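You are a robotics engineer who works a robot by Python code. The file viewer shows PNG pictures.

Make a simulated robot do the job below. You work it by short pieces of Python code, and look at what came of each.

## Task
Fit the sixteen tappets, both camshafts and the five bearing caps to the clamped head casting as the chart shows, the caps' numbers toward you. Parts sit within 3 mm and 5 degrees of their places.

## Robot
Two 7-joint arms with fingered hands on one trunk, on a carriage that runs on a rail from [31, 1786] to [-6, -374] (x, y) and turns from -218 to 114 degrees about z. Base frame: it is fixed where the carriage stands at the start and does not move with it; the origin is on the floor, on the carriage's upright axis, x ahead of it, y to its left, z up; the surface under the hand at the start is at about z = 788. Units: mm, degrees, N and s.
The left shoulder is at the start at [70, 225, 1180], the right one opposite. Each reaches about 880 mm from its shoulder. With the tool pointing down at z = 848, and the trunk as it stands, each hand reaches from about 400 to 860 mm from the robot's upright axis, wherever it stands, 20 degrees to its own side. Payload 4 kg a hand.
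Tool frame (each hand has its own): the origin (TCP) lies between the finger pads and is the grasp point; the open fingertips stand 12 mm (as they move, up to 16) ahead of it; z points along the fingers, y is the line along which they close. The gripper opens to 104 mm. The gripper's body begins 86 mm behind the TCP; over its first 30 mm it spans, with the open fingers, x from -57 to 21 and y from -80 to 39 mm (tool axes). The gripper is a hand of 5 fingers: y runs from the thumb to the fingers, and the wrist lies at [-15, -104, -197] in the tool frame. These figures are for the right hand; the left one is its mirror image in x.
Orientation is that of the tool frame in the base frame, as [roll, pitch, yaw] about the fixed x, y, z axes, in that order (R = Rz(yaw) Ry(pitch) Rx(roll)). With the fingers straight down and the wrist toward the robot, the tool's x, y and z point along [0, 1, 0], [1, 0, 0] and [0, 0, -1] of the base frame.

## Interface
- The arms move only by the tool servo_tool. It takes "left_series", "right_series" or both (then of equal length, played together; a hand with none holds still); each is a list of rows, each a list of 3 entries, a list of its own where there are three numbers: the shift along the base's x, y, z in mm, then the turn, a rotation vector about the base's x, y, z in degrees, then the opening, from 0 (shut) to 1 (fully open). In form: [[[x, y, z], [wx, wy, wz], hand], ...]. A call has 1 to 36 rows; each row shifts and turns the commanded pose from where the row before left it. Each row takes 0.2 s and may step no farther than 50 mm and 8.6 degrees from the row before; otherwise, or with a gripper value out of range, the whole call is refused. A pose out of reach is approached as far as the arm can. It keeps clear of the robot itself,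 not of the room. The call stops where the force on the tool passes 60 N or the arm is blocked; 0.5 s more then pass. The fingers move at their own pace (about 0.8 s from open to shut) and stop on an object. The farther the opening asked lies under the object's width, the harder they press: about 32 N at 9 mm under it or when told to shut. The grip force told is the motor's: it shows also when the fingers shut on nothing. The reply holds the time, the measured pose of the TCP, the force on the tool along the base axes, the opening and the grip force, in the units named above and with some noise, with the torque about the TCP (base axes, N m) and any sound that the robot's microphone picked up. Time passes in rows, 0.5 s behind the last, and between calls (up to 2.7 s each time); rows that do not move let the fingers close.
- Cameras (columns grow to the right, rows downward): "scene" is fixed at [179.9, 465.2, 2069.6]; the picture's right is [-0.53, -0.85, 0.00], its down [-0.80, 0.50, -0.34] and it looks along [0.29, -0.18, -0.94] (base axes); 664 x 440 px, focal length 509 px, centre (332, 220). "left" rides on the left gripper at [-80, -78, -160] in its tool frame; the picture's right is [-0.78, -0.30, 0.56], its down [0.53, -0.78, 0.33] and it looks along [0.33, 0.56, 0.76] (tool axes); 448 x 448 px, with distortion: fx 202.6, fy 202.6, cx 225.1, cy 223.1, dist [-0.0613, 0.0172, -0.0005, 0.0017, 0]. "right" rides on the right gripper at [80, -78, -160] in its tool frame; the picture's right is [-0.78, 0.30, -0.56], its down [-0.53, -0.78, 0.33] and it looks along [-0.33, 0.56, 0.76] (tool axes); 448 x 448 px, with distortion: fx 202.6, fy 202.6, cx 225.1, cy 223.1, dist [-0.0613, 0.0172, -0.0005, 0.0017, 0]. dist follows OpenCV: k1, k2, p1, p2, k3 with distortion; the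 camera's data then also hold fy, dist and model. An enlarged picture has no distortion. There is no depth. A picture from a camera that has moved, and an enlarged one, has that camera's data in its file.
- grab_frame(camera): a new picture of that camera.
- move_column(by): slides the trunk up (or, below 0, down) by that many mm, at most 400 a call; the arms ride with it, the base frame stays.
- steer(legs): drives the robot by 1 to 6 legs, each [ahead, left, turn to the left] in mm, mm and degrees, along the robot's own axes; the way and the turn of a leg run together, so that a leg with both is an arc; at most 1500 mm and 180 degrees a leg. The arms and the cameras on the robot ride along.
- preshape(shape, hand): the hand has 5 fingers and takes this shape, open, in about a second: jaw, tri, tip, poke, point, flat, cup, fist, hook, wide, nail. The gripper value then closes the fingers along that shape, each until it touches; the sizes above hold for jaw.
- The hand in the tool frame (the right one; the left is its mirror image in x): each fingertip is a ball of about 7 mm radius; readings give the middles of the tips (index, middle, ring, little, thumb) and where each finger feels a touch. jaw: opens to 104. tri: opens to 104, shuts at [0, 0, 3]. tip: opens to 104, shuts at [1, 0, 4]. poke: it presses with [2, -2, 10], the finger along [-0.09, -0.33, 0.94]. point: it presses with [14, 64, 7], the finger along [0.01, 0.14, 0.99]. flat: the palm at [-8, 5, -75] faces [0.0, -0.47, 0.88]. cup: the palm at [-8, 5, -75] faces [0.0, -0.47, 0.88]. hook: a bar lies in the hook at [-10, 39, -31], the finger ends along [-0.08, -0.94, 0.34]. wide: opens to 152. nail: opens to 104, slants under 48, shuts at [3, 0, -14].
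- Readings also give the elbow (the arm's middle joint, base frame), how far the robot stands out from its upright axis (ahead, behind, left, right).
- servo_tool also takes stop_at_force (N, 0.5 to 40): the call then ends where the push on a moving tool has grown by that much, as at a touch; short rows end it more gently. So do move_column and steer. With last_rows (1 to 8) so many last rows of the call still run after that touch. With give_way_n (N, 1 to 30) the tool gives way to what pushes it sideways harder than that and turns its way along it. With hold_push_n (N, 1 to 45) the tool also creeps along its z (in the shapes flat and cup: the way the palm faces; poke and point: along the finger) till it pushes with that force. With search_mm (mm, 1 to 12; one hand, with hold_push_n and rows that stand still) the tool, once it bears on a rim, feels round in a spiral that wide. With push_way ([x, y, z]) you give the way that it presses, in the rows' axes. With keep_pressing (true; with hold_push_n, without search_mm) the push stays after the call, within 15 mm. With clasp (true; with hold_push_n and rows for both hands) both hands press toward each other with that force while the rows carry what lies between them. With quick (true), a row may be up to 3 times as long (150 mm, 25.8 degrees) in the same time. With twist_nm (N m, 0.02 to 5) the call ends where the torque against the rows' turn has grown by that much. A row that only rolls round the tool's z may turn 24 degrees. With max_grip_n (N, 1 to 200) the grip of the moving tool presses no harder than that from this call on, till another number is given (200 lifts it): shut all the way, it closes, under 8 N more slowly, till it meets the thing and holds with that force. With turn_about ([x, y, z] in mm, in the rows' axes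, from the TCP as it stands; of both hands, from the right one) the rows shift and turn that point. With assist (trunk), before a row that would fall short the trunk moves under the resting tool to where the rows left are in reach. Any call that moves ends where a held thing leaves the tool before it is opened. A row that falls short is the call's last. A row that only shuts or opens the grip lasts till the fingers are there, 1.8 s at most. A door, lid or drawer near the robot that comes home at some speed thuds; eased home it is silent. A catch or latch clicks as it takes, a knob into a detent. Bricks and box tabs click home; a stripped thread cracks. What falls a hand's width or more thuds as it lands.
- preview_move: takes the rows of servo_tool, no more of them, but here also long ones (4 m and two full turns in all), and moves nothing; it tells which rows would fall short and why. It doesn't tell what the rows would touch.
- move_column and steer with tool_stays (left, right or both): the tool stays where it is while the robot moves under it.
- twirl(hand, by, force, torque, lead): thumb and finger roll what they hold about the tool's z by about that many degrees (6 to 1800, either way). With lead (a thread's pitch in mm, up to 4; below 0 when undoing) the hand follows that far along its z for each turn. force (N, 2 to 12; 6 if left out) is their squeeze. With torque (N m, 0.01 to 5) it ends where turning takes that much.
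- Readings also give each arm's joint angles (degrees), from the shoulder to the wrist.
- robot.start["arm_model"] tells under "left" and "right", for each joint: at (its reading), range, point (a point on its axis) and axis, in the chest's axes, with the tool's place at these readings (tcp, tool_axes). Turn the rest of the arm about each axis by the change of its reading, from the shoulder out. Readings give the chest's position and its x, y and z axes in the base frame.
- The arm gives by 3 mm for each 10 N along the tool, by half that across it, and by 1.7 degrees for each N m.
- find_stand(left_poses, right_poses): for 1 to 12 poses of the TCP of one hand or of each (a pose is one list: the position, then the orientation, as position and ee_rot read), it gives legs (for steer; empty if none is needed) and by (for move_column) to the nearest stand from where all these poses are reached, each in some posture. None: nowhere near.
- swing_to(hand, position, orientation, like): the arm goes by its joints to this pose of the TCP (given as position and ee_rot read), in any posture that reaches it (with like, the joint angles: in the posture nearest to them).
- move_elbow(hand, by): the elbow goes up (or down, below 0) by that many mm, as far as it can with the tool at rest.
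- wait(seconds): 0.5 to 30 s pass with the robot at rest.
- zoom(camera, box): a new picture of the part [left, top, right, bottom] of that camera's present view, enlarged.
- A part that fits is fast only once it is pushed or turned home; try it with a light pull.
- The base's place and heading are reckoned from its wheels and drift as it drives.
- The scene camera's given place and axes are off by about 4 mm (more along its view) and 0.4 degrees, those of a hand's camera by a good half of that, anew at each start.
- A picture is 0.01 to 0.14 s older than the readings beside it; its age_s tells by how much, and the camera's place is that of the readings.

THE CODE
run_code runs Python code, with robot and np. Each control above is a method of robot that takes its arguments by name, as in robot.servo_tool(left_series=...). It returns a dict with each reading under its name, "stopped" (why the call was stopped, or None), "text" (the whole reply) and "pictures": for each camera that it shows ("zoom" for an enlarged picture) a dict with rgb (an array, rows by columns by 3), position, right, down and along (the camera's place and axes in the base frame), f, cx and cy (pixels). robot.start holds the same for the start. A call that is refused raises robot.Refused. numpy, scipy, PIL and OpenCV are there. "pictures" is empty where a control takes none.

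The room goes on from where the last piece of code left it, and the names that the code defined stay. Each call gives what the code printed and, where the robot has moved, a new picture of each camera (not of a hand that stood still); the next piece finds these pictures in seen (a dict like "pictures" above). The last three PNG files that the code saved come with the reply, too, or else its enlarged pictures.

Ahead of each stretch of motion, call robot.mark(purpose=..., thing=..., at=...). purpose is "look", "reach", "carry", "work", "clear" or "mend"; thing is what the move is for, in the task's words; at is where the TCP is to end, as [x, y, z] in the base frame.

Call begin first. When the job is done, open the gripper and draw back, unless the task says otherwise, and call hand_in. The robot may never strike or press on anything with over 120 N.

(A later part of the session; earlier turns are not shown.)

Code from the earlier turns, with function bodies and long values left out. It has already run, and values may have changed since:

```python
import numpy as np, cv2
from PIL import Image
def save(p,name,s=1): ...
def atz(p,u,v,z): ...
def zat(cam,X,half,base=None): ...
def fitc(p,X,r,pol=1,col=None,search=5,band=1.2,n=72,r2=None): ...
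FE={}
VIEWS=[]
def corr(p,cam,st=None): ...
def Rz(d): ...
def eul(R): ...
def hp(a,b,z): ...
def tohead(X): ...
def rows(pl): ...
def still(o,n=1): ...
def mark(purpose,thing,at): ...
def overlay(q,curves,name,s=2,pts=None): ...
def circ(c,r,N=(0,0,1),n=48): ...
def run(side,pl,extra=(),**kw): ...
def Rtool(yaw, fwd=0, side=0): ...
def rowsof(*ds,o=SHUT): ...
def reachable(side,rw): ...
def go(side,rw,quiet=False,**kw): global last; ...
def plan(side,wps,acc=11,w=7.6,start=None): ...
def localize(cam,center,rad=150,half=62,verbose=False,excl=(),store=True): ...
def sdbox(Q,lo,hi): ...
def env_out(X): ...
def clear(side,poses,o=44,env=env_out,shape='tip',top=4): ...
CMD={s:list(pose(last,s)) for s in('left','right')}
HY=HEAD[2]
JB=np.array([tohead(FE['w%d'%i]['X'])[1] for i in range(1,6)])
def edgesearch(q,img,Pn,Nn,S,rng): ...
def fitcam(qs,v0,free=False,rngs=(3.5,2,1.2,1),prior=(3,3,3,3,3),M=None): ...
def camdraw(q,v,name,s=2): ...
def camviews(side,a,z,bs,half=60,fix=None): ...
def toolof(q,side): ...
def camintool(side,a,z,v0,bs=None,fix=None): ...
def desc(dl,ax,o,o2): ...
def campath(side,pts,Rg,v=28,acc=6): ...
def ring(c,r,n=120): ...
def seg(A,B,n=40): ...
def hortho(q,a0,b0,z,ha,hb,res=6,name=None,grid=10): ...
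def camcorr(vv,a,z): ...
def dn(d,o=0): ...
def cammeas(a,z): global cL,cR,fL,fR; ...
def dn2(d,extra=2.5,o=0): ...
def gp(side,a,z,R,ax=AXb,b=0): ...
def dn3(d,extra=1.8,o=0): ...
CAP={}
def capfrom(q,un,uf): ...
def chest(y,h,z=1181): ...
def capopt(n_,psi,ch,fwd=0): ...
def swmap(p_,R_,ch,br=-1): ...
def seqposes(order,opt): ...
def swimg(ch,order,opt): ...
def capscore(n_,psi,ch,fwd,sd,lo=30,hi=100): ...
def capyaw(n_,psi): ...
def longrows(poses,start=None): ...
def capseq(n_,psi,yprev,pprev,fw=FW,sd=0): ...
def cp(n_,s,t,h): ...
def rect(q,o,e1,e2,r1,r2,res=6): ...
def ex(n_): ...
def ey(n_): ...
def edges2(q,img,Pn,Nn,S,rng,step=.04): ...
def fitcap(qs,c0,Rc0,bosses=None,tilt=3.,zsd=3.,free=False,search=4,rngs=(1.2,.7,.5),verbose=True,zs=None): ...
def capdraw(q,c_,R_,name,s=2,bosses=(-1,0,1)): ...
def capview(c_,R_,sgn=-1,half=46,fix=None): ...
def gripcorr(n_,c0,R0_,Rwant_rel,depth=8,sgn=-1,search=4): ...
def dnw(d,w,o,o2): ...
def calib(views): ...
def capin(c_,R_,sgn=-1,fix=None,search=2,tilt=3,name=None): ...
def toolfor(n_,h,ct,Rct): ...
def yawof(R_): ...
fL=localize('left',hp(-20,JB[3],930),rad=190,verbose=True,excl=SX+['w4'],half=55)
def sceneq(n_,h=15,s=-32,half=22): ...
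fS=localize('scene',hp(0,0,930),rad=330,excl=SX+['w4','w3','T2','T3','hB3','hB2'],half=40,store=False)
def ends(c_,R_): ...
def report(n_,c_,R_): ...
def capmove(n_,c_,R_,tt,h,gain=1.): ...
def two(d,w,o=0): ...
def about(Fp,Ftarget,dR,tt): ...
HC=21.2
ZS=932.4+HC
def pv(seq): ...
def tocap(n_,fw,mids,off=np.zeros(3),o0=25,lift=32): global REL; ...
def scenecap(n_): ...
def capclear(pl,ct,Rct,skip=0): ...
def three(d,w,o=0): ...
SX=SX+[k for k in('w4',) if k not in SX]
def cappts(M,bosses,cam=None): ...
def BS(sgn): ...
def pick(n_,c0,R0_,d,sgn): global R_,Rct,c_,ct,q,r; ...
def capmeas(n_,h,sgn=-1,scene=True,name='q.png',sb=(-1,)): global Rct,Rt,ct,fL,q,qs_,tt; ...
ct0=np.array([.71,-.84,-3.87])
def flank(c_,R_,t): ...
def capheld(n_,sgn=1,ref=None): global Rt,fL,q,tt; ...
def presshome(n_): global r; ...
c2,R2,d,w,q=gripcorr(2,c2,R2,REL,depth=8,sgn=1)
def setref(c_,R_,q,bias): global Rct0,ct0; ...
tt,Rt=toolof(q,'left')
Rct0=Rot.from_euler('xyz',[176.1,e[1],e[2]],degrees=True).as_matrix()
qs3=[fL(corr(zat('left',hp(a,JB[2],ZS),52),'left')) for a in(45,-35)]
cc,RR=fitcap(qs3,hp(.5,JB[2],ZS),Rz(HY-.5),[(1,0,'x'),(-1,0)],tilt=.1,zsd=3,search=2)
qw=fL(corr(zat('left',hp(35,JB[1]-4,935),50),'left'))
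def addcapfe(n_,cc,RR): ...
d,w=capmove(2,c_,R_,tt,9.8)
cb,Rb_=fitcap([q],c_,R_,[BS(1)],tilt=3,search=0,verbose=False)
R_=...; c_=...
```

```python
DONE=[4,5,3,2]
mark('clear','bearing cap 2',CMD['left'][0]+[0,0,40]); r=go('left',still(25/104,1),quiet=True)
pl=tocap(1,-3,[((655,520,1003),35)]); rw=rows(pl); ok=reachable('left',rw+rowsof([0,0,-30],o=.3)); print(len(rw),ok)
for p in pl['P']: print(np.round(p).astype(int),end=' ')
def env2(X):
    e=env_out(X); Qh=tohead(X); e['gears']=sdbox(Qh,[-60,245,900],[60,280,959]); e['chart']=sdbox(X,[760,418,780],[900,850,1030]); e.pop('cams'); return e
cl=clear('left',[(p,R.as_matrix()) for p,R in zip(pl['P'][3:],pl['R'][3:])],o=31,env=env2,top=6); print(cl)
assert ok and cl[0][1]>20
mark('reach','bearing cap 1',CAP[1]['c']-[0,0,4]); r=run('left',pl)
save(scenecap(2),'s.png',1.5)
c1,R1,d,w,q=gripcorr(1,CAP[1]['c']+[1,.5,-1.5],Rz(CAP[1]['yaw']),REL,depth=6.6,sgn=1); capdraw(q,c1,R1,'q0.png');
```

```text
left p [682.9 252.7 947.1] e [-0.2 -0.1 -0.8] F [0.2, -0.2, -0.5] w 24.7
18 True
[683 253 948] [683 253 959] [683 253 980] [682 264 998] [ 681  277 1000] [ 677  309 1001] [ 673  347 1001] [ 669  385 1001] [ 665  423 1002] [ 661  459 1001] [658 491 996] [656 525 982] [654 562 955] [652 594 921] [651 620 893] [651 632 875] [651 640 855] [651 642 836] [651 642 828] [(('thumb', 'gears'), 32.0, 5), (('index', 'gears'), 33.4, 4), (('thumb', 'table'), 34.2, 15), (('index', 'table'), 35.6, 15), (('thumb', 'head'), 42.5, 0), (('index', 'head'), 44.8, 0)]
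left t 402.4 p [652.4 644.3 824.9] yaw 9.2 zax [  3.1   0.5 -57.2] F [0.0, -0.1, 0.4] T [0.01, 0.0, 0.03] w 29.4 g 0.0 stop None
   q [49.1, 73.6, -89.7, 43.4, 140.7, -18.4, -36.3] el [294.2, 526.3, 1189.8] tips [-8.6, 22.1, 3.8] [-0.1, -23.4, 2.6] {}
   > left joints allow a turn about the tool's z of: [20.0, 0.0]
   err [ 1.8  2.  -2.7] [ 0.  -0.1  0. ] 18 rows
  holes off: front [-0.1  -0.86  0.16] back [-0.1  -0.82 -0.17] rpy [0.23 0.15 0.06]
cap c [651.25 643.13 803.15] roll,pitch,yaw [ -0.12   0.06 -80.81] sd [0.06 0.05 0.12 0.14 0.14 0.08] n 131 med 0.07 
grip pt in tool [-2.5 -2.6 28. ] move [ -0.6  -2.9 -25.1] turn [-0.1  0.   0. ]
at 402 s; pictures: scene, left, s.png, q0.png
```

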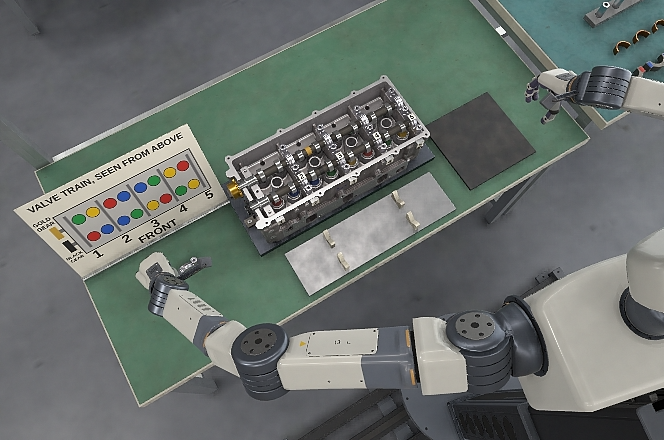

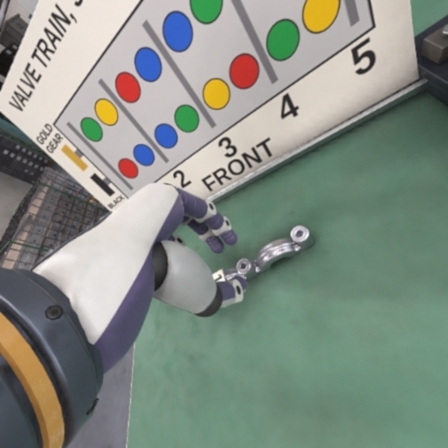

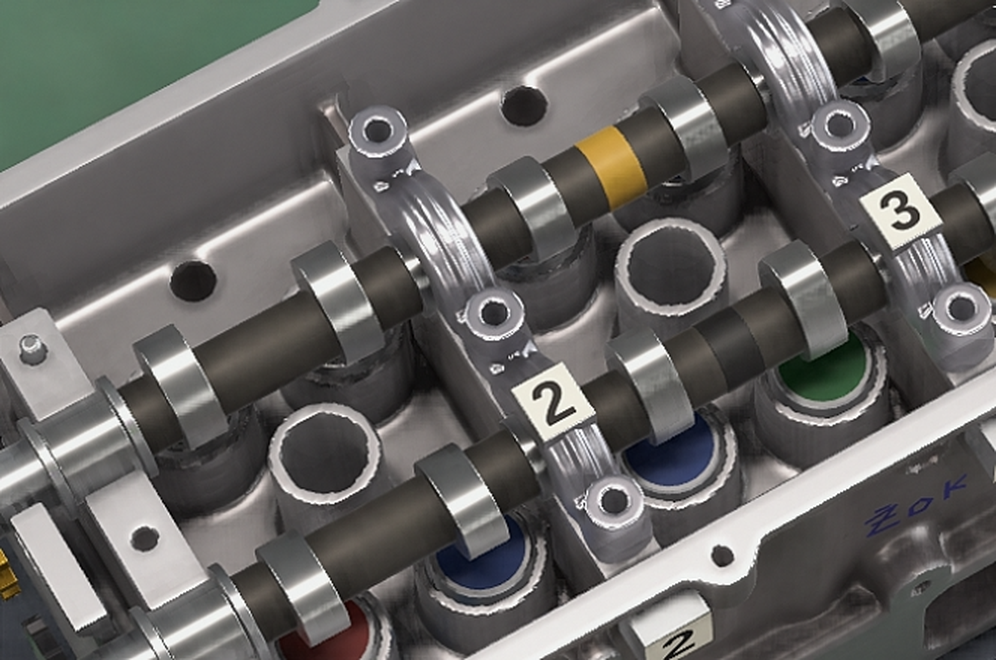

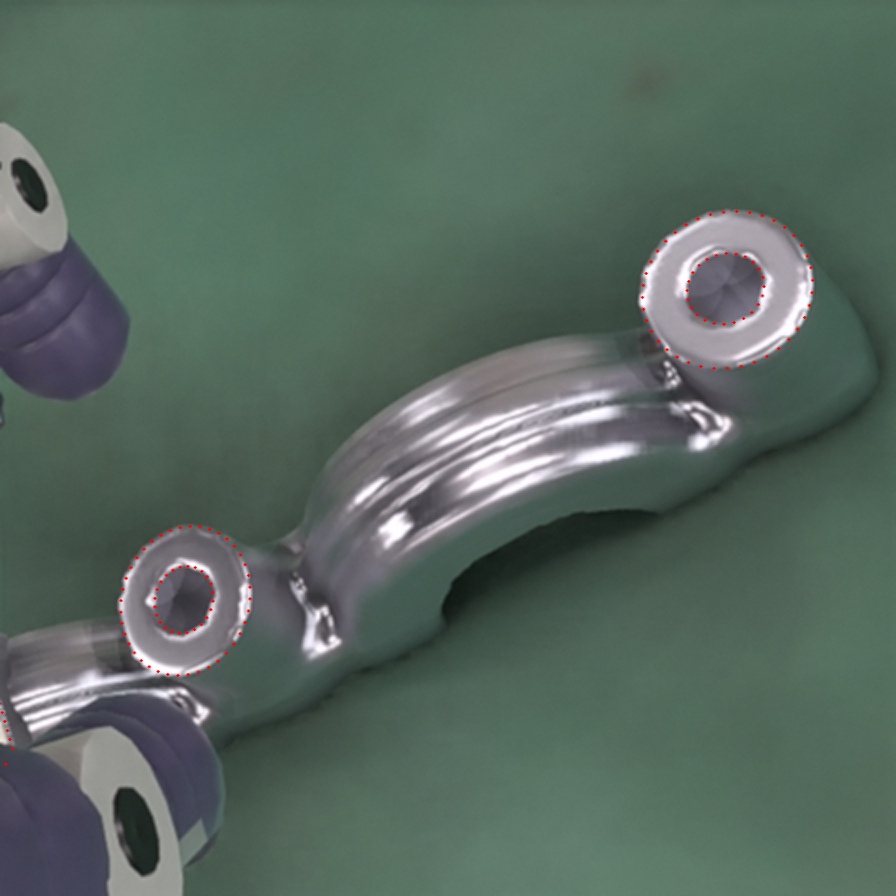

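```python
def carry1(pt_,Rt_,start=None):
    return plan('left',[dict(p=np.array([640,590,975.]),R=Rtool(20,-3),o=0,b=60),dict(p=np.array([660,470,1003.]),R=Rtool(55,-3),b=50),dict(p=pt_+[0,0,30],R=Rt_,b=22),dict(p=pt_,v=16)],acc=9,start=start)
st=[CMD['left'][0]+d+[0,0,40],CMD['left'][1]]
test=dnw(d,w,.3,.25)+rowsof([0,0,40],o=.25)+rows(carry1(hp(0,JB[0],968),Rtool(89,-3),start=st))+rowsof([0,0,-18],o=0)
ok=reachable('left',test); print(ok,len(test))
assert ok
r=go('left',dnw(d,w,30/104,26/104))
c1,R1,d,w,q=gripcorr(1,c1,R1,REL,depth=6.6,sgn=1); q_open=q; capdraw(q,c1,R1,'q.png')
cb,Rb_=fitcap([q],c1,R1,[BS(1)],tilt=3,search=0)
```

```text
True 24
left t 403.6 p [649.8 640.6 802. ] yaw 9.2 zax [  3.    0.4 -57.2] F [0.8, -0.1, 0.5] T [-0.01, -0.04, -0.02] w 24.2 g 0.1 stop None
   q [40.8, 70.0, -79.4, 39.5, 139.0, -18.6, -38.6] el [297.3, 515.1, 1167.5] tips [-8.6, 19.2, 3.0] [-0.2, -17.0, 1.8] {}
   > left joints allow a turn about the tool's z of: [10.0, 0.0]
cap c [650.42 641.19 803.41] roll,pitch,yaw [ -0.28   0.2  -80.73] sd [0.07 0.05 0.11 0.14 0.14 0.09] n 129 med 0.07 
grip pt in tool [2.2 1.  4.4] move [ 0.9  2.1 -1.3] turn [-0.1 -0.   0.2]
cap c [650.48 641.25 803.35] roll,pitch,yaw [ -1.09   0.89 -80.36] sd [0.07 0.07 0.13 0.33 0.31 0.18] n 130 med 0.07
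at 404 s; pictures: scene, left, q.png
```

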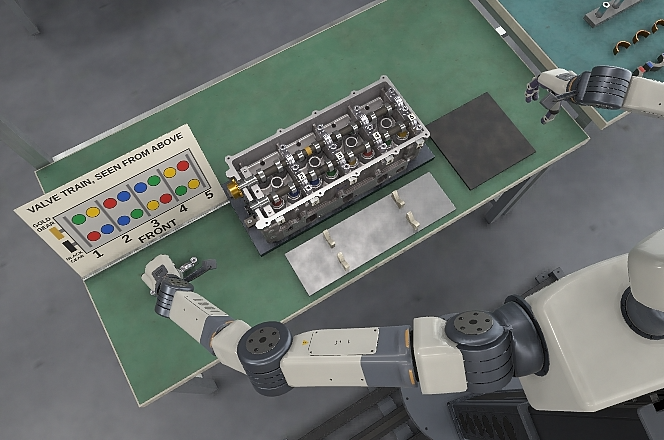

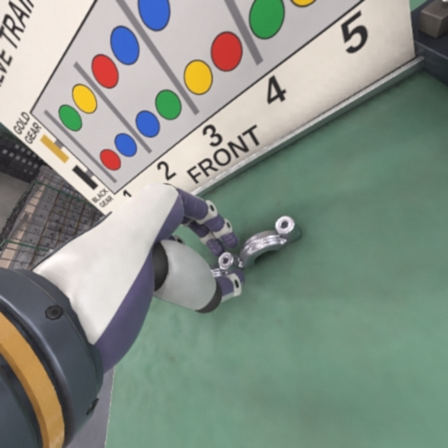

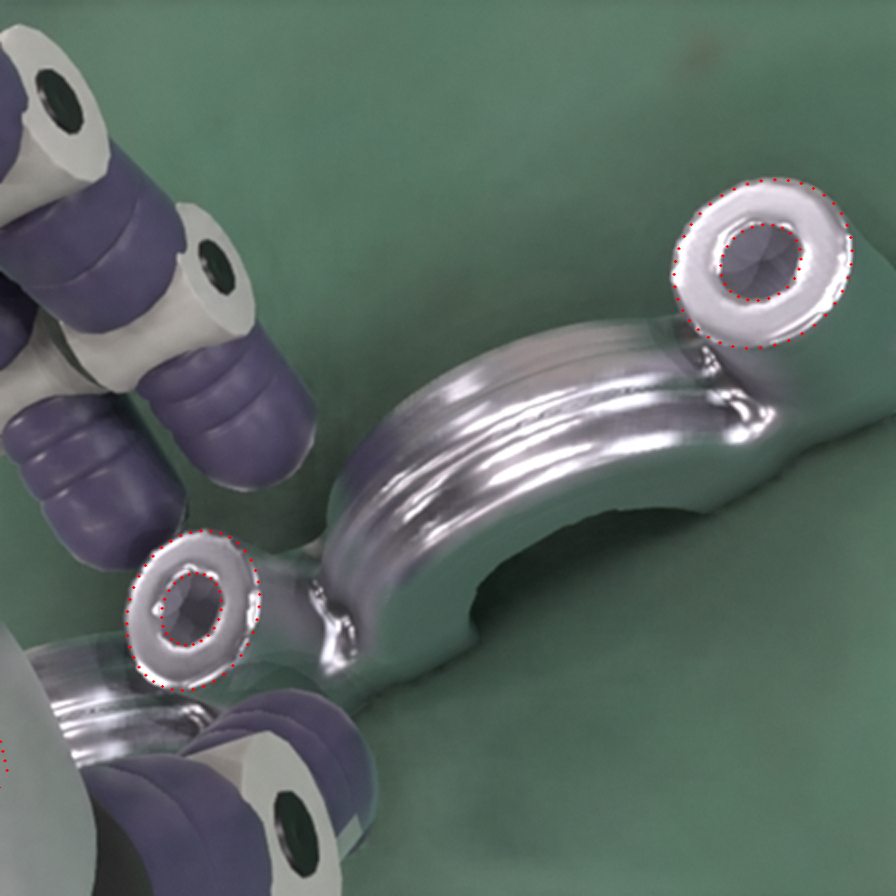

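```python
bias2=eul(Rb_)[:2]
pick(1,c1,R1,d*[.85,.85,1.3],1)
setref(c_,R_,q,bias2)
tt,Rt=toolof(q,'left'); ca,Ra=tt+Rt@ct0,Rt@Rct0
Image.fromarray(np.vstack([rect(qq,cc+RR@np.array([0,-7.9,-HC]),RR[:,0],RR[:,2],(0,75),(-8,22),16) for qq,cc,RR in((q_open,c1,Rz(eul(R1)[2])),(q,ca,Ra))])).save('c.png')
```

```text
left p [650.8 641.2 798.9] e [-0.2 -0.6 -1. ] F [-0.4, -0.5, -0.2] w 11.6
[[-8.3, 11.2, 3.9], [8.0, 12.5, 4.1], [24.9, -6.8, -61.7], [36.2, -7.8, -66.8], [-0.4, -15.4, 2.9]] [[-9.0, 7.3, 4.6], [8.4, 6.3, 4.2], None, None, [0.4, -8.4, 2.7]] 6.9
left t 407.0 p [650.3 638.5 840.9] yaw 9.2 zax [  2.7   0.2 -57.2] F [1.0, -0.7, -0.8] T [0.0, 0.0, 0.0] w 11.6 g 6.9 stop None
   q [47.5, 75.9, -84.8, 47.3, 130.1, -19.1, -27.7] el [283.8, 530.6, 1199.2] tips [-8.3, 11.2, 3.9] [-0.4, -15.4, 2.9] {'left_touch': [[-9.5, 7.0, 4.2], [9.4, 7.4, 4.0], None, None, [0.4, -9.2, 2.7]]}
   > left joints allow a turn about the tool's z of: [0.0, 0.0]
[[-8.3, 11.2, 3.9], [9.1, 12.2, 3.1], [25.0, -5.1, -64.7], [37.4, -5.0, -71.4], [-0.4, -15.4, 2.9]] [[-9.5, 7.0, 4.2], [9.4, 7.4, 4.0], None, None, [0.4, -9.2, 2.7]]
cap c [649.09 641.34 844.25] roll,pitch,yaw [ -0.75   0.33 -80.66] sd [0.07 0.06 0.13 0.33 0.34 0.17] n 131 med 0.07 
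   in tool [ 1.19 -1.48 -3.67] [176.5   -0.59 179.9 ]
cap c [649.06 641.3  844.26] roll,pitch,yaw [  0.27  -0.21 -80.92] sd [0.07 0.05 0.11 0.1  0.1  0.07] n 128 med 0.08 
ref [ 1.2 -1.5 -3.7] [ 177.5   -0.  -179.9]
at 407 s; pictures: scene, left, q.png, c.png
```

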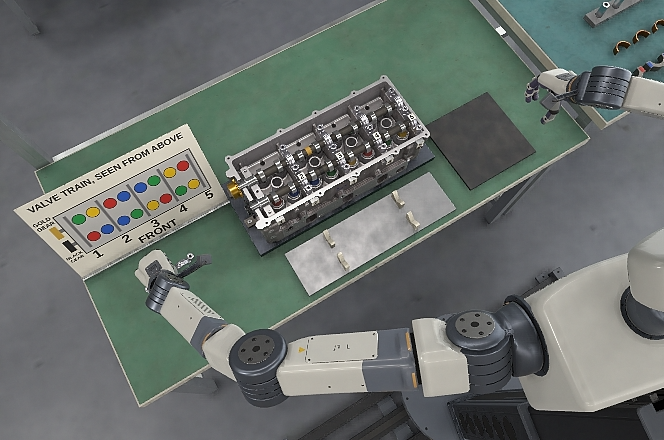

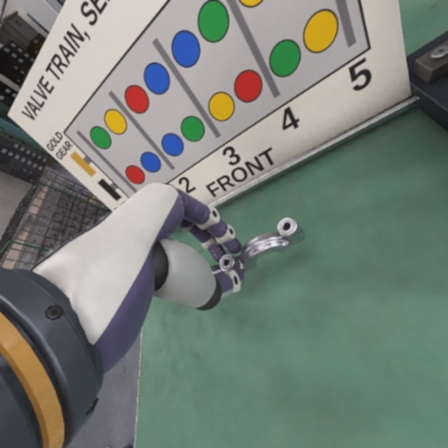

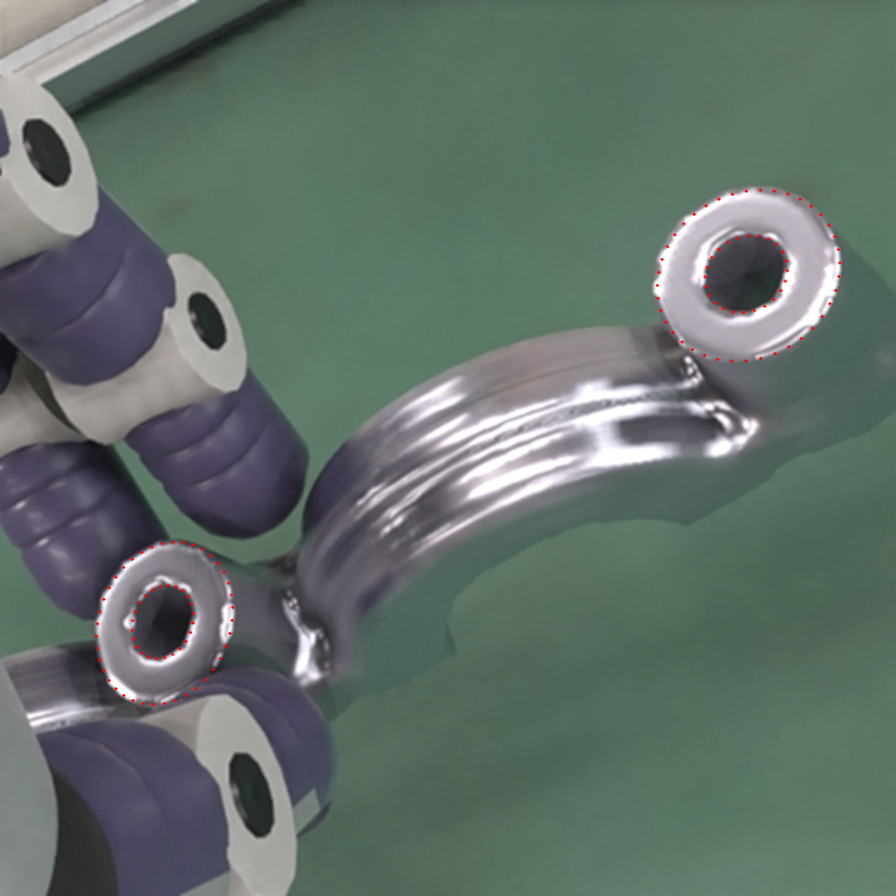

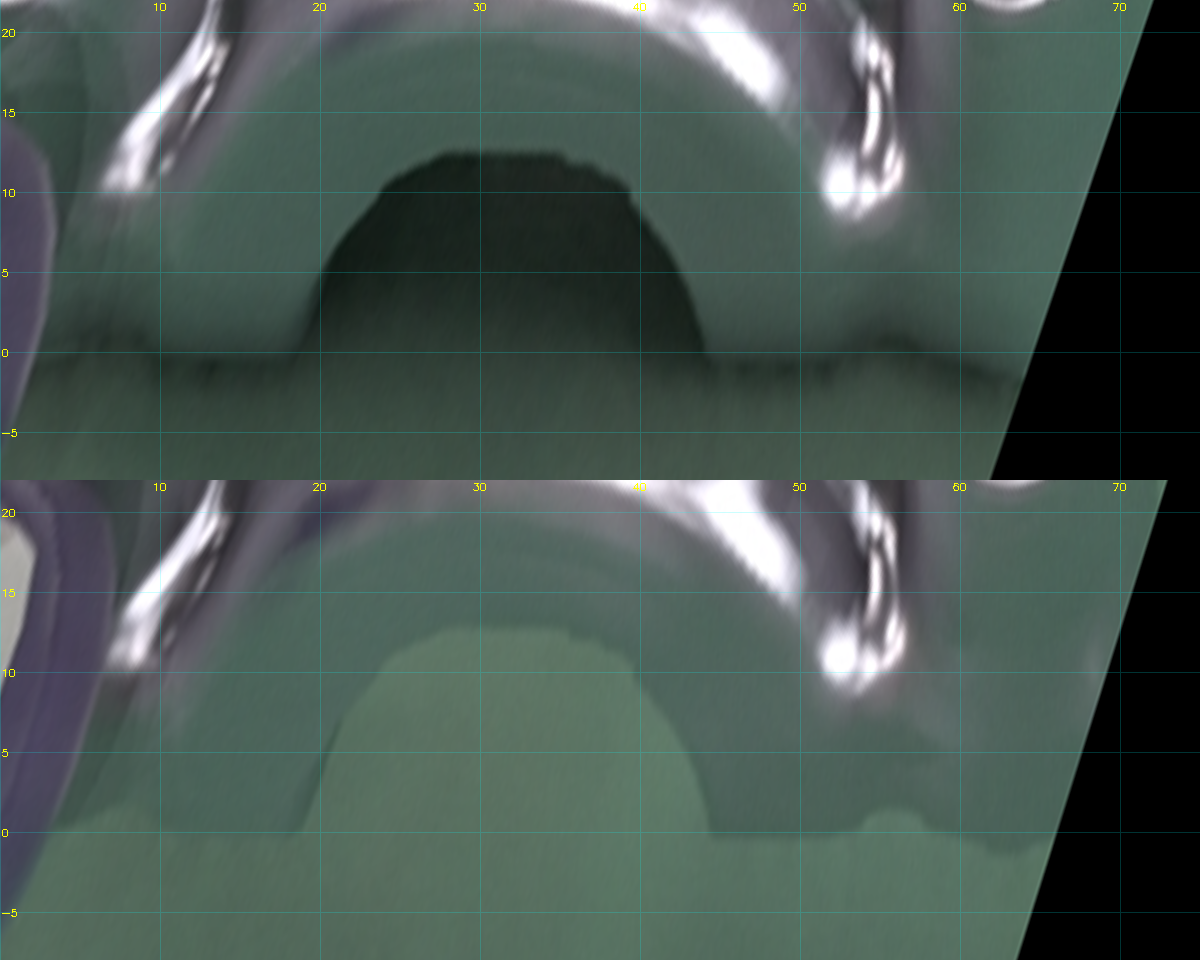

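```python
pt_,Rt_=toolfor(1,20,ct0,Rct0); pl=carry1(pt_,Rt_); rw=rows(pl)
ok=reachable('left',rw+rowsof([0,0,-20],o=0)); cc_=capclear(pl,ct0,Rct0,3); print(len(rw),ok,cc_)
for p in pl['P']: print(np.round(p).astype(int),end=' ')
assert ok and cc_[0]>15
qq=fS(corr(zat('scene',hp(0,JB[1],ZS),36),'scene')); cc,RR=fitcap([qq],hp(0,JB[1],ZS),Rz(HY),[(-1,0,1)],tilt=.1,zsd=.05,search=2); addcapfe(2,cc,RR)
r=run('left',pl); print(r['left_fingertips'],r.get('left_touch'))
SX=SX+['wc3f','wc3m','wc3b']
c_,R_=capheld(1); print(list(VIEWS[-1]['obs']))
cb,Rb_=fitcap([q],c_,R_,[BS(1)],tilt=3,search=0,verbose=False); print('in tool',Rt.T@(cb-tt),eul(Rt.T@Rb_)); report(1,cb,Rb_)
qs_=fS(sceneq(1,20,s=0,half=34)); capdraw(qs_,c_,R_,'s.png',s=1.5)
def wallov(n_):
    qw=fL(corr(zat('left',hp(35,JB[n_-1]-4,935),50),'left'))
    overlay(qw,[(circ(hp(63,JB[n_-1],932.4),3.2),(0,255,255)),(circ(hp(0,JB[n_-1],932.4),3.5),(0,255,255)),(np.array([hp(a,JB[n_-1]-8.5,932.4) for a in np.linspace(-20,72,60)]),(0,255,255)),(flank(c_,R_,-7.9),(255,0,0))],'q1.png')
wallov(1)
```

```text
18 True (np.float64(23.57054246766438), 10, array([ 661.8,  465.2, 1000.3]))
[651 640 840] [650 637 850] [649 630 867] [647 621 893] [644 608 926] [643 584 962] [645 563 977] [648 540 986] [653 515 993] [657 490 997] [ 662  465 1000] [ 667  441 1002] [ 673  417 1002] [ 678  396 1001] [ 681  380 1000] [683 373 998] [685 365 991] [686 362 977] [686 362 970] cap c [682.39 252.94 953.59] roll,pitch,yaw [ 0.01  0.12 -1.03] sd [0.03 0.02 0.05 0.1  0.04 0.02] n 238 med 0.05 
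left t 411.0 p [683.8 361.3 969.6] yaw 88.9 zax [  0.4   2.4 -57.2] F [0.2, 0.2, -1.9] T [0.01, 0.03, -0.04] w 11.5 g 6.9 stop None
   q [76.2, 52.2, -86.5, 74.3, 51.8, -104.0, 125.2] el [404.7, 426.0, 1217.3] tips [-8.3, 11.2, 3.9] [-0.4, -15.4, 2.9] {'left_touch': [[-8.8, 6.8, 4.0], [9.6, 6.9, 4.2], None, None, [0.3, -9.0, 2.9]]}
   > left joints allow a turn about the tool's z of: [210.0, -70.0]
   err [-1.8 -1.1 -0.4] [-0.1 -0.4 -0.1] 18 rows
[[-8.3, 11.2, 3.9], [9.1, 12.2, 3.1], [25.0, -5.1, -64.7], [37.4, -5.0, -71.4], [-0.4, -15.4, 2.9]] [[-8.8, 6.8, 4.0], [9.6, 6.9, 4.2], None, None, [0.3, -9.0, 2.9]]
loc 4 rms 0.09 shift [-1.64  1.63  1.34] turn [0.44 0.18 0.04]
   in tool [ 1.02 -1.63 -3.57] [ 177.28    0.13 -179.74]
  holes off: front [-1.16  1.27 20.56] back [-1.17  0.45 21.06] rpy [ 0.14 -0.22 -0.33]
['wc2f', 'wc2m', 'T1', 'wc2b']
in tool [ 0.9 -1.7 -3.7] [ 176.2    0.8 -179.4]
  holes off: front [-0.81  1.29 19.96] back [-0.84 -0.45 21.98] rpy [-0.94 -0.92 -0.75]
at 411 s; pictures: scene, left, q.png, s.png, q1.png
```

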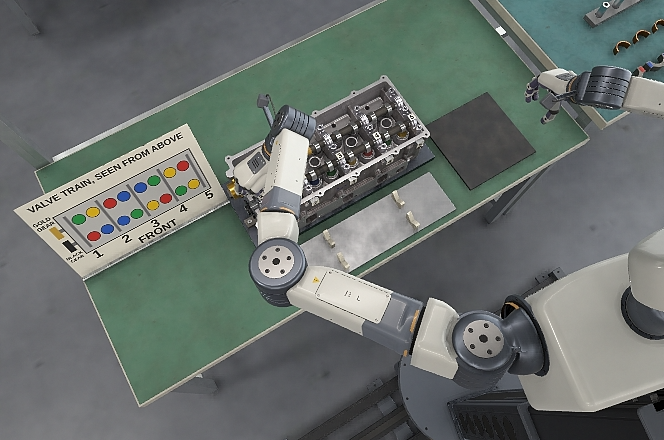

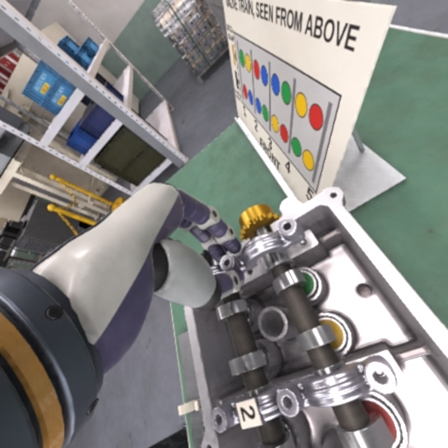

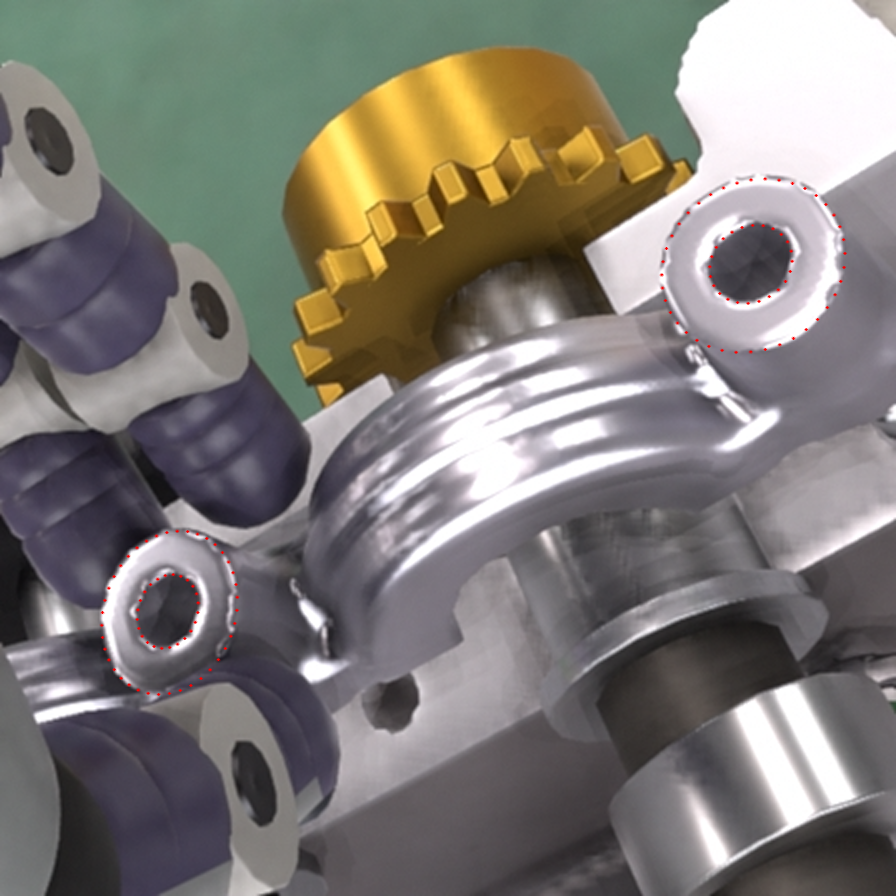

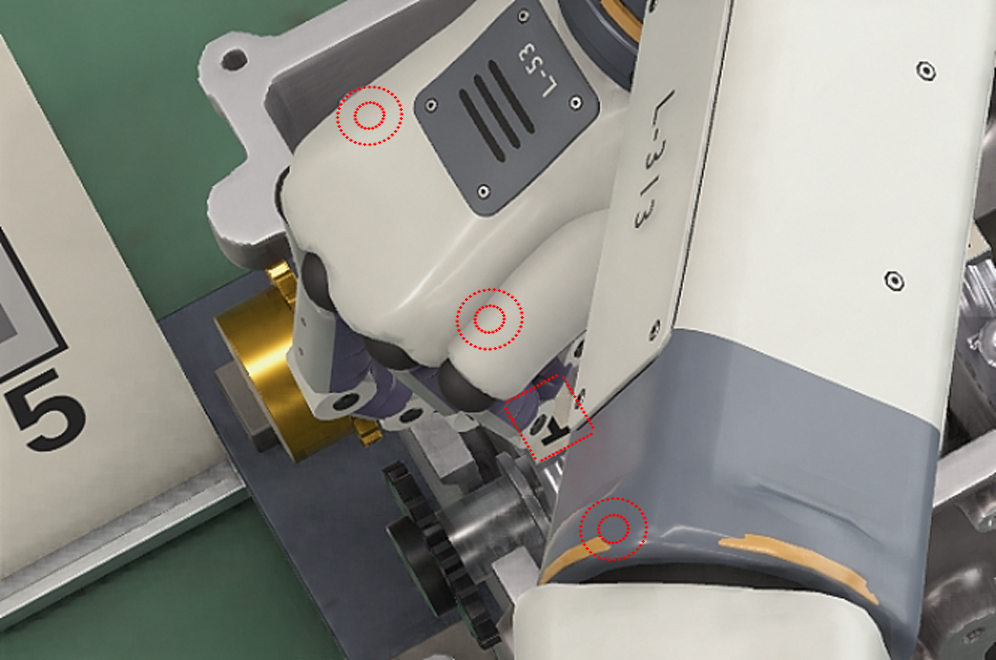

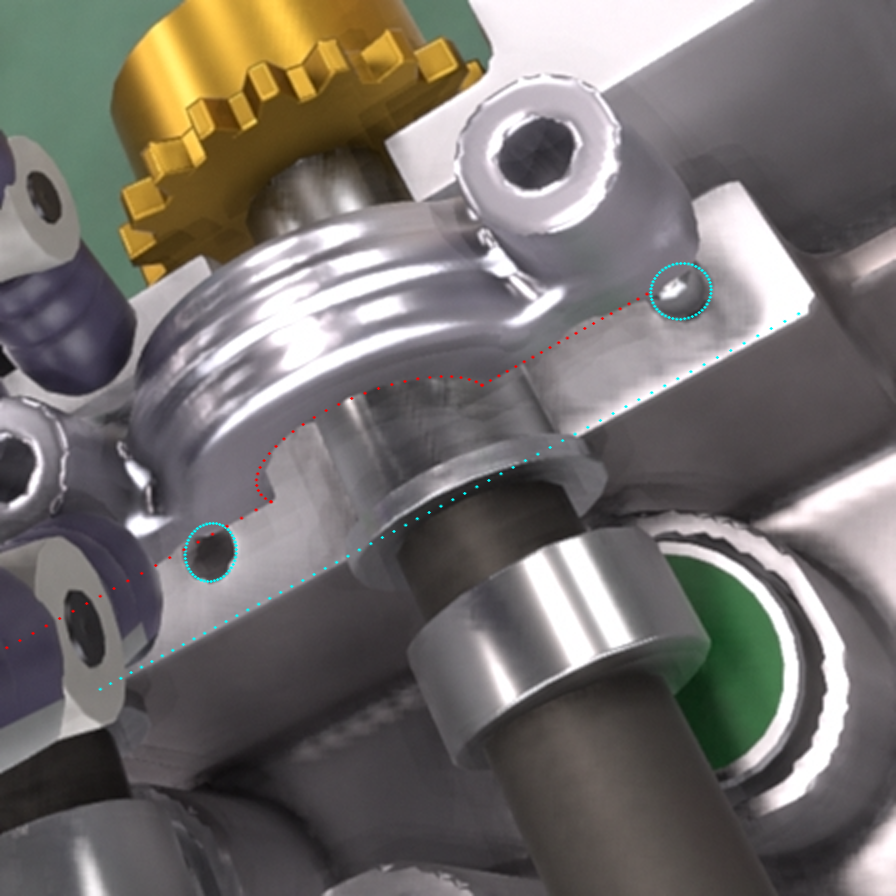

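```python
X0=atz(qs_,233/1.5,59/1.5,944.4); f_=fitc(fS(corr(zat('scene',X0,12),'scene')),X0,3.0,1,search=2); print(f_,tohead(f_['c']))
FE['hBL']=dict(X=f_['c'],r=3.0,pol=1)
c_,R_=capheld(1); print(list(VIEWS[-1]['obs']))
d,w=capmove(1,c_,R_,tt,9.8); print(d,w)
assert np.linalg.norm(d[:2])<3
r=go('left',three(d,w))
c_,R_=capheld(1); print(list(VIEWS[-1]['obs']))
cb,Rb_=fitcap([q],c_,R_,[BS(1)],tilt=3,search=0,verbose=False); print('in tool',Rt.T@(cb-tt),eul(Rt.T@Rb_)); report(1,cb,Rb_)
wallov(1)
```

```text
{'c': array([793.4, 378.6, 944.4]), 'r': np.float64(3.002139173189571), 'score': np.float64(50.0), 'rms': 0.17858373949303924, 'frac': np.float64(1.0)} [108.7 235.2 944.4]
loc 4 rms 0.08 shift [-1.69  1.67  1.3 ] turn [0.4  0.18 0.08]
   in tool [ 1.   -1.62 -3.6 ] [ 177.34    0.09 -179.72]
  holes off: front [-1.21  1.31 20.58] back [-1.21  0.54 21.01] rpy [ 0.16 -0.2  -0.31]
['wc2f', 'wc2m', 'T1', 'hBL']
[  1.2  -0.9 -11. ] [-0.2  0.2  0.3]
left t 411.9 p [685.7 362.1 959.3] yaw 89.3 zax [  0.    2.  -57.3] F [0.0, 0.0, -1.3] T [0.02, 0.0, -0.01] w 11.5 g 6.6 stop None
   q [75.1, 51.4, -86.3, 72.4, 51.9, -102.9, 125.2] el [403.8, 425.9, 1212.4] tips [-8.3, 11.2, 3.9] [-0.4, -15.4, 2.9] {'left_touch': [[-8.4, 8.0, 4.4], [8.7, 6.7, 3.5], None, None, [0.3, -8.4, 3.0]]}
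   > left joints allow a turn about the tool's z of: [200.0, -60.0]
loc 5 rms 0.08 shift [-1.33  2.08  1.31] turn [0.5  0.12 0.02]
   in tool [ 0.98 -1.64 -3.6 ] [ 177.31    0.2  -179.72]
  holes off: front [0.49 0.27 9.67] back [0.49 0.53 9.67] rpy [-0.2   0.    0.15]
['wc2f', 'wc2m', 'T1', 'wc2b', 'hBL']
in tool [ 0.8 -1.8 -3.9] [ 176.2    1.4 -179.1]
  holes off: front [1.1  0.43 8.71] back [ 1.07 -0.74 11.26] rpy [-1.35 -1.16 -0.49]
at 412 s; pictures: scene, left, q.png, q1.png
```

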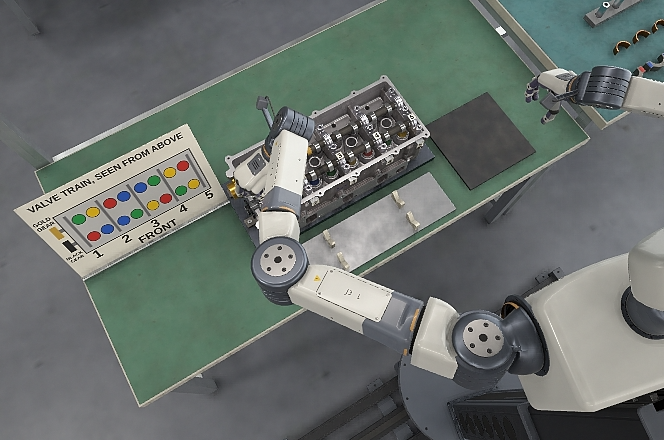

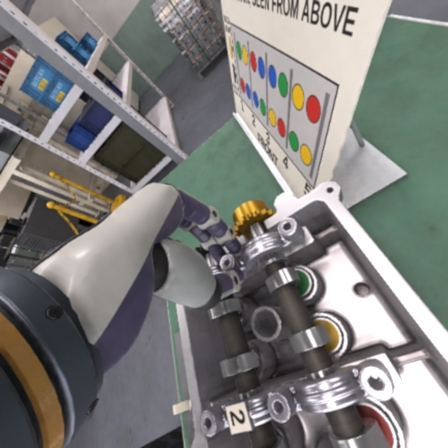

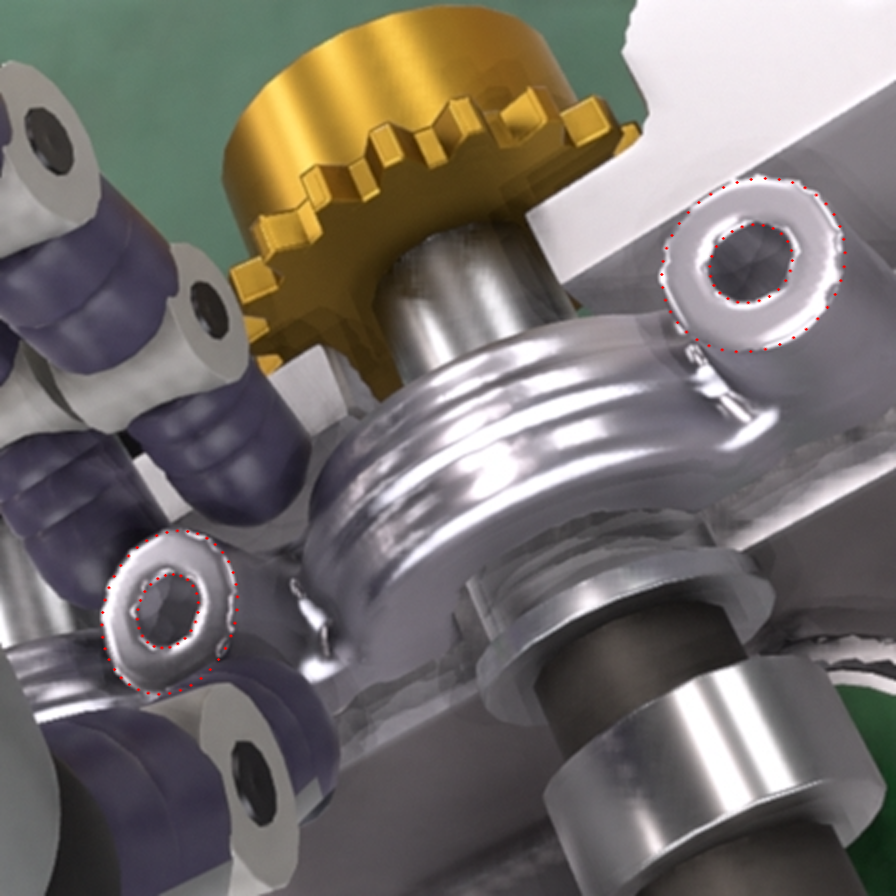

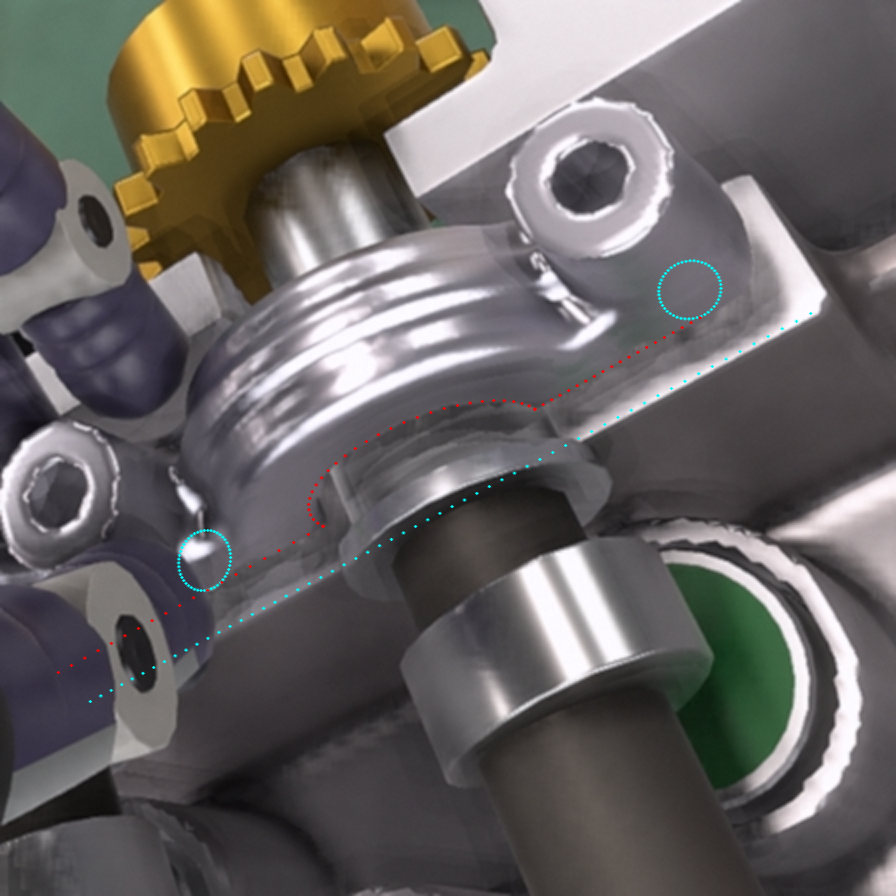

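```python
r=go('left',rowsof([-.5,-.3,-1.5],*[[0,0,-1.8]]*5,o=0),stop_at_force=2.5); print(r['left_fingertips'],r.get('left_touch'))
c_,R_=capheld(1); wallov(1)
```

```text
left t 413.9 p [685.3 361.1 951. ] yaw 89.3 zax [  0.1   2.  -57.3] F [-0.2, 0.7, -0.2] T [0.0, 0.02, -0.01] w 11.5 g 7.0 stop stopped in row 6 (left hand): the force on the tool changed by as much as was asked; the commanded pose now lies on the row's line, as far along as the tool got
   q [74.1, 51.2, -86.2, 72.1, 51.6, -102.1, 125.7] el [404.5, 425.6, 1209.2] tips [-8.3, 11.2, 3.9] [-0.4, -15.4, 2.9] {'left_touch': [[-8.9, 7.1, 4.2], [9.0, 8.2, 3.0], None, None, [0.4, -9.2, 2.6]]}
   > left joints allow a turn about the tool's z of: [200.0, -60.0]
   > stopped in row 6 (left hand): the force on the tool changed by as much as was asked; the commanded pose now lies on the row's line, as far along as the tool got
[[-8.3, 11.2, 3.9], [9.1, 12.2, 3.1], [25.0, -5.1, -64.7], [37.4, -5.0, -71.4], [-0.4, -15.4, 2.9]] [[-8.9, 7.1, 4.2], [9.0, 8.2, 3.0], None, None, [0.4, -9.2, 2.6]]
loc 4 rms 0.10 shift [-0.94 -0.12 -1.19] turn [0.18 0.22 0.06]
   in tool [ 0.9  -1.68 -3.74] [ 177.39    0.05 -179.67]
  holes off: front [-0.53  0.29  0.82] back [-0.53  0.49  0.6 ] rpy [-0.33  0.1   0.13]
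at 414 s; pictures: scene, left, q.png, q1.png
```

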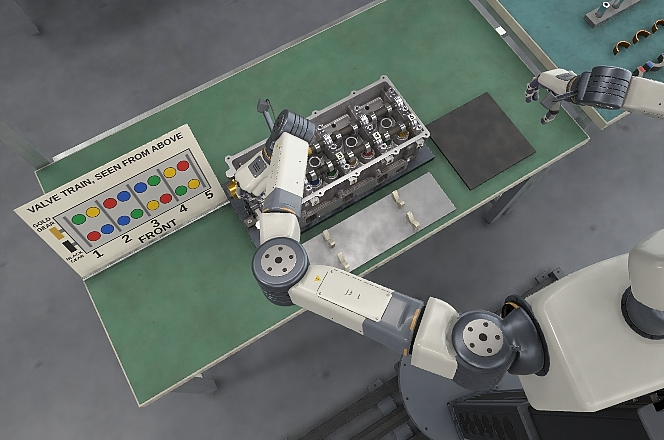

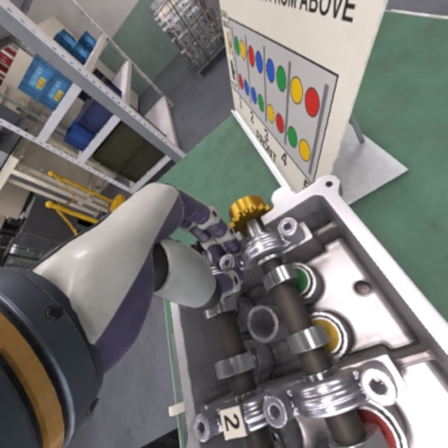

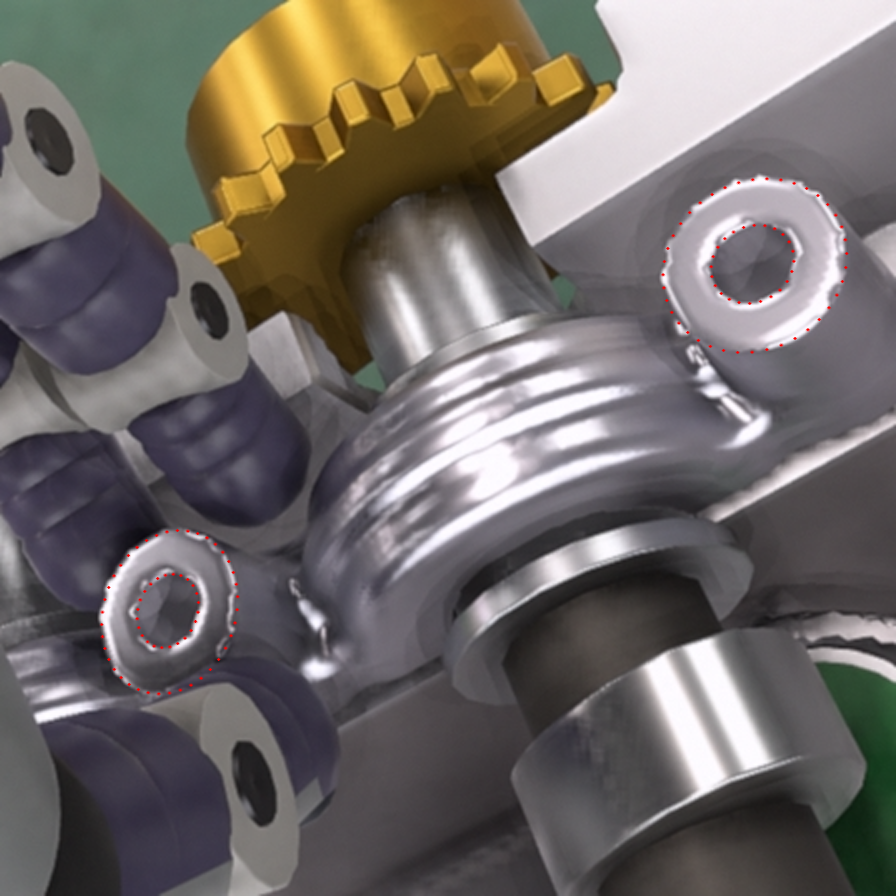

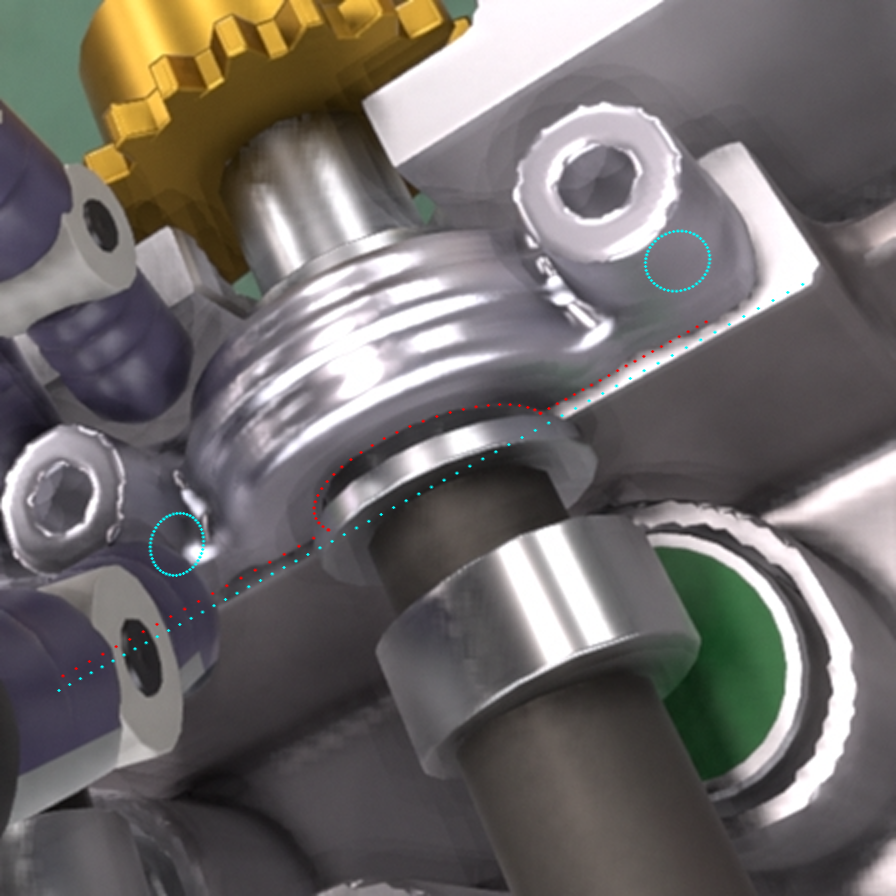

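```python
mark('clear','bearing cap 1',[470,330,1040])
r=go('left',rowsof([0,-1.,.4],o=17/104)+still(20/104,1)); print(r['left_fingertips'],r.get('left_touch'))
fL=localize('left',hp(20,JB[0],930),rad=230,excl=SX+['w1','w2','w3'],half=55)
q=capview(hp(0,JB[0],ZS),Rz(HY),1,fix=fL); c_,R_=fitcap([q],hp(0,JB[0],ZS),Rz(HY),[BS(1)],tilt=.3,search=2); report(1,c_,R_); wallov(1)
p0=CMD['left'][0]
pl=plan('left',[dict(p=p0+[0,0,55],o=30/104,v=22,b=25),dict(p=np.array([470,340,1040.]),R=Rtool(10,4),o=50/104)]); rw=rows(pl); print(len(rw),reachable('left',rw))
print([round(float(x)*104) for x in pl['o']],[np.round(p-p0).astype(int).tolist() for p in pl['P'][:6]])
```

```text
left t 415.1 p [688.  360.3 950.2] yaw 89.3 zax [  0.1   2.  -57.3] F [0.3, -1.2, 2.8] T [0.06, 0.01, 0.06] w 19.0 g 0.1 stop None
   q [74.2, 50.9, -86.2, 71.8, 51.6, -102.1, 125.6] el [404.9, 422.8, 1208.8] tips [-8.8, 14.9, 4.4] [-0.1, -17.4, 3.3] {'left_touch': [[-5.3, 19.7, 8.9], [9.0, 19.9, 8.9], None, None, None]}
   > left joints allow a turn about the tool's z of: [200.0, -60.0]
[[-8.8, 14.9, 4.4], [9.9, 16.2, 2.8], [25.0, -5.1, -64.7], [37.4, -5.0, -71.4], [-0.1, -17.4, 3.3]] [[-5.3, 19.7, 8.9], [9.0, 19.9, 8.9], None, None, None]
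loc 4 rms 0.10 shift [-1.5   0.25  1.12] turn [0.29 0.2  0.07]
cap c [684.37 360.4  954.45] roll,pitch,yaw [-0.11 -0.1  -0.9 ] sd [0.05 0.08 0.13 0.25 0.23 0.14] n 125 med 0.07 
  holes off: front [ 0.   -0.57  0.74] back [ 0.   -0.24  0.96] rpy [-0.11 -0.1   0.19]
16 True
[20, 22, 26, 30, 31, 32, 34, 36, 38, 40, 42, 44, 46, 48, 49, 50, 50] [[0, 0, 0], [0, 0, 12], [0, 0, 32], [-8, -1, 52], [-15, -1, 56], [-27, -3, 59]]
at 415 s; pictures: scene, left, q1.png
```

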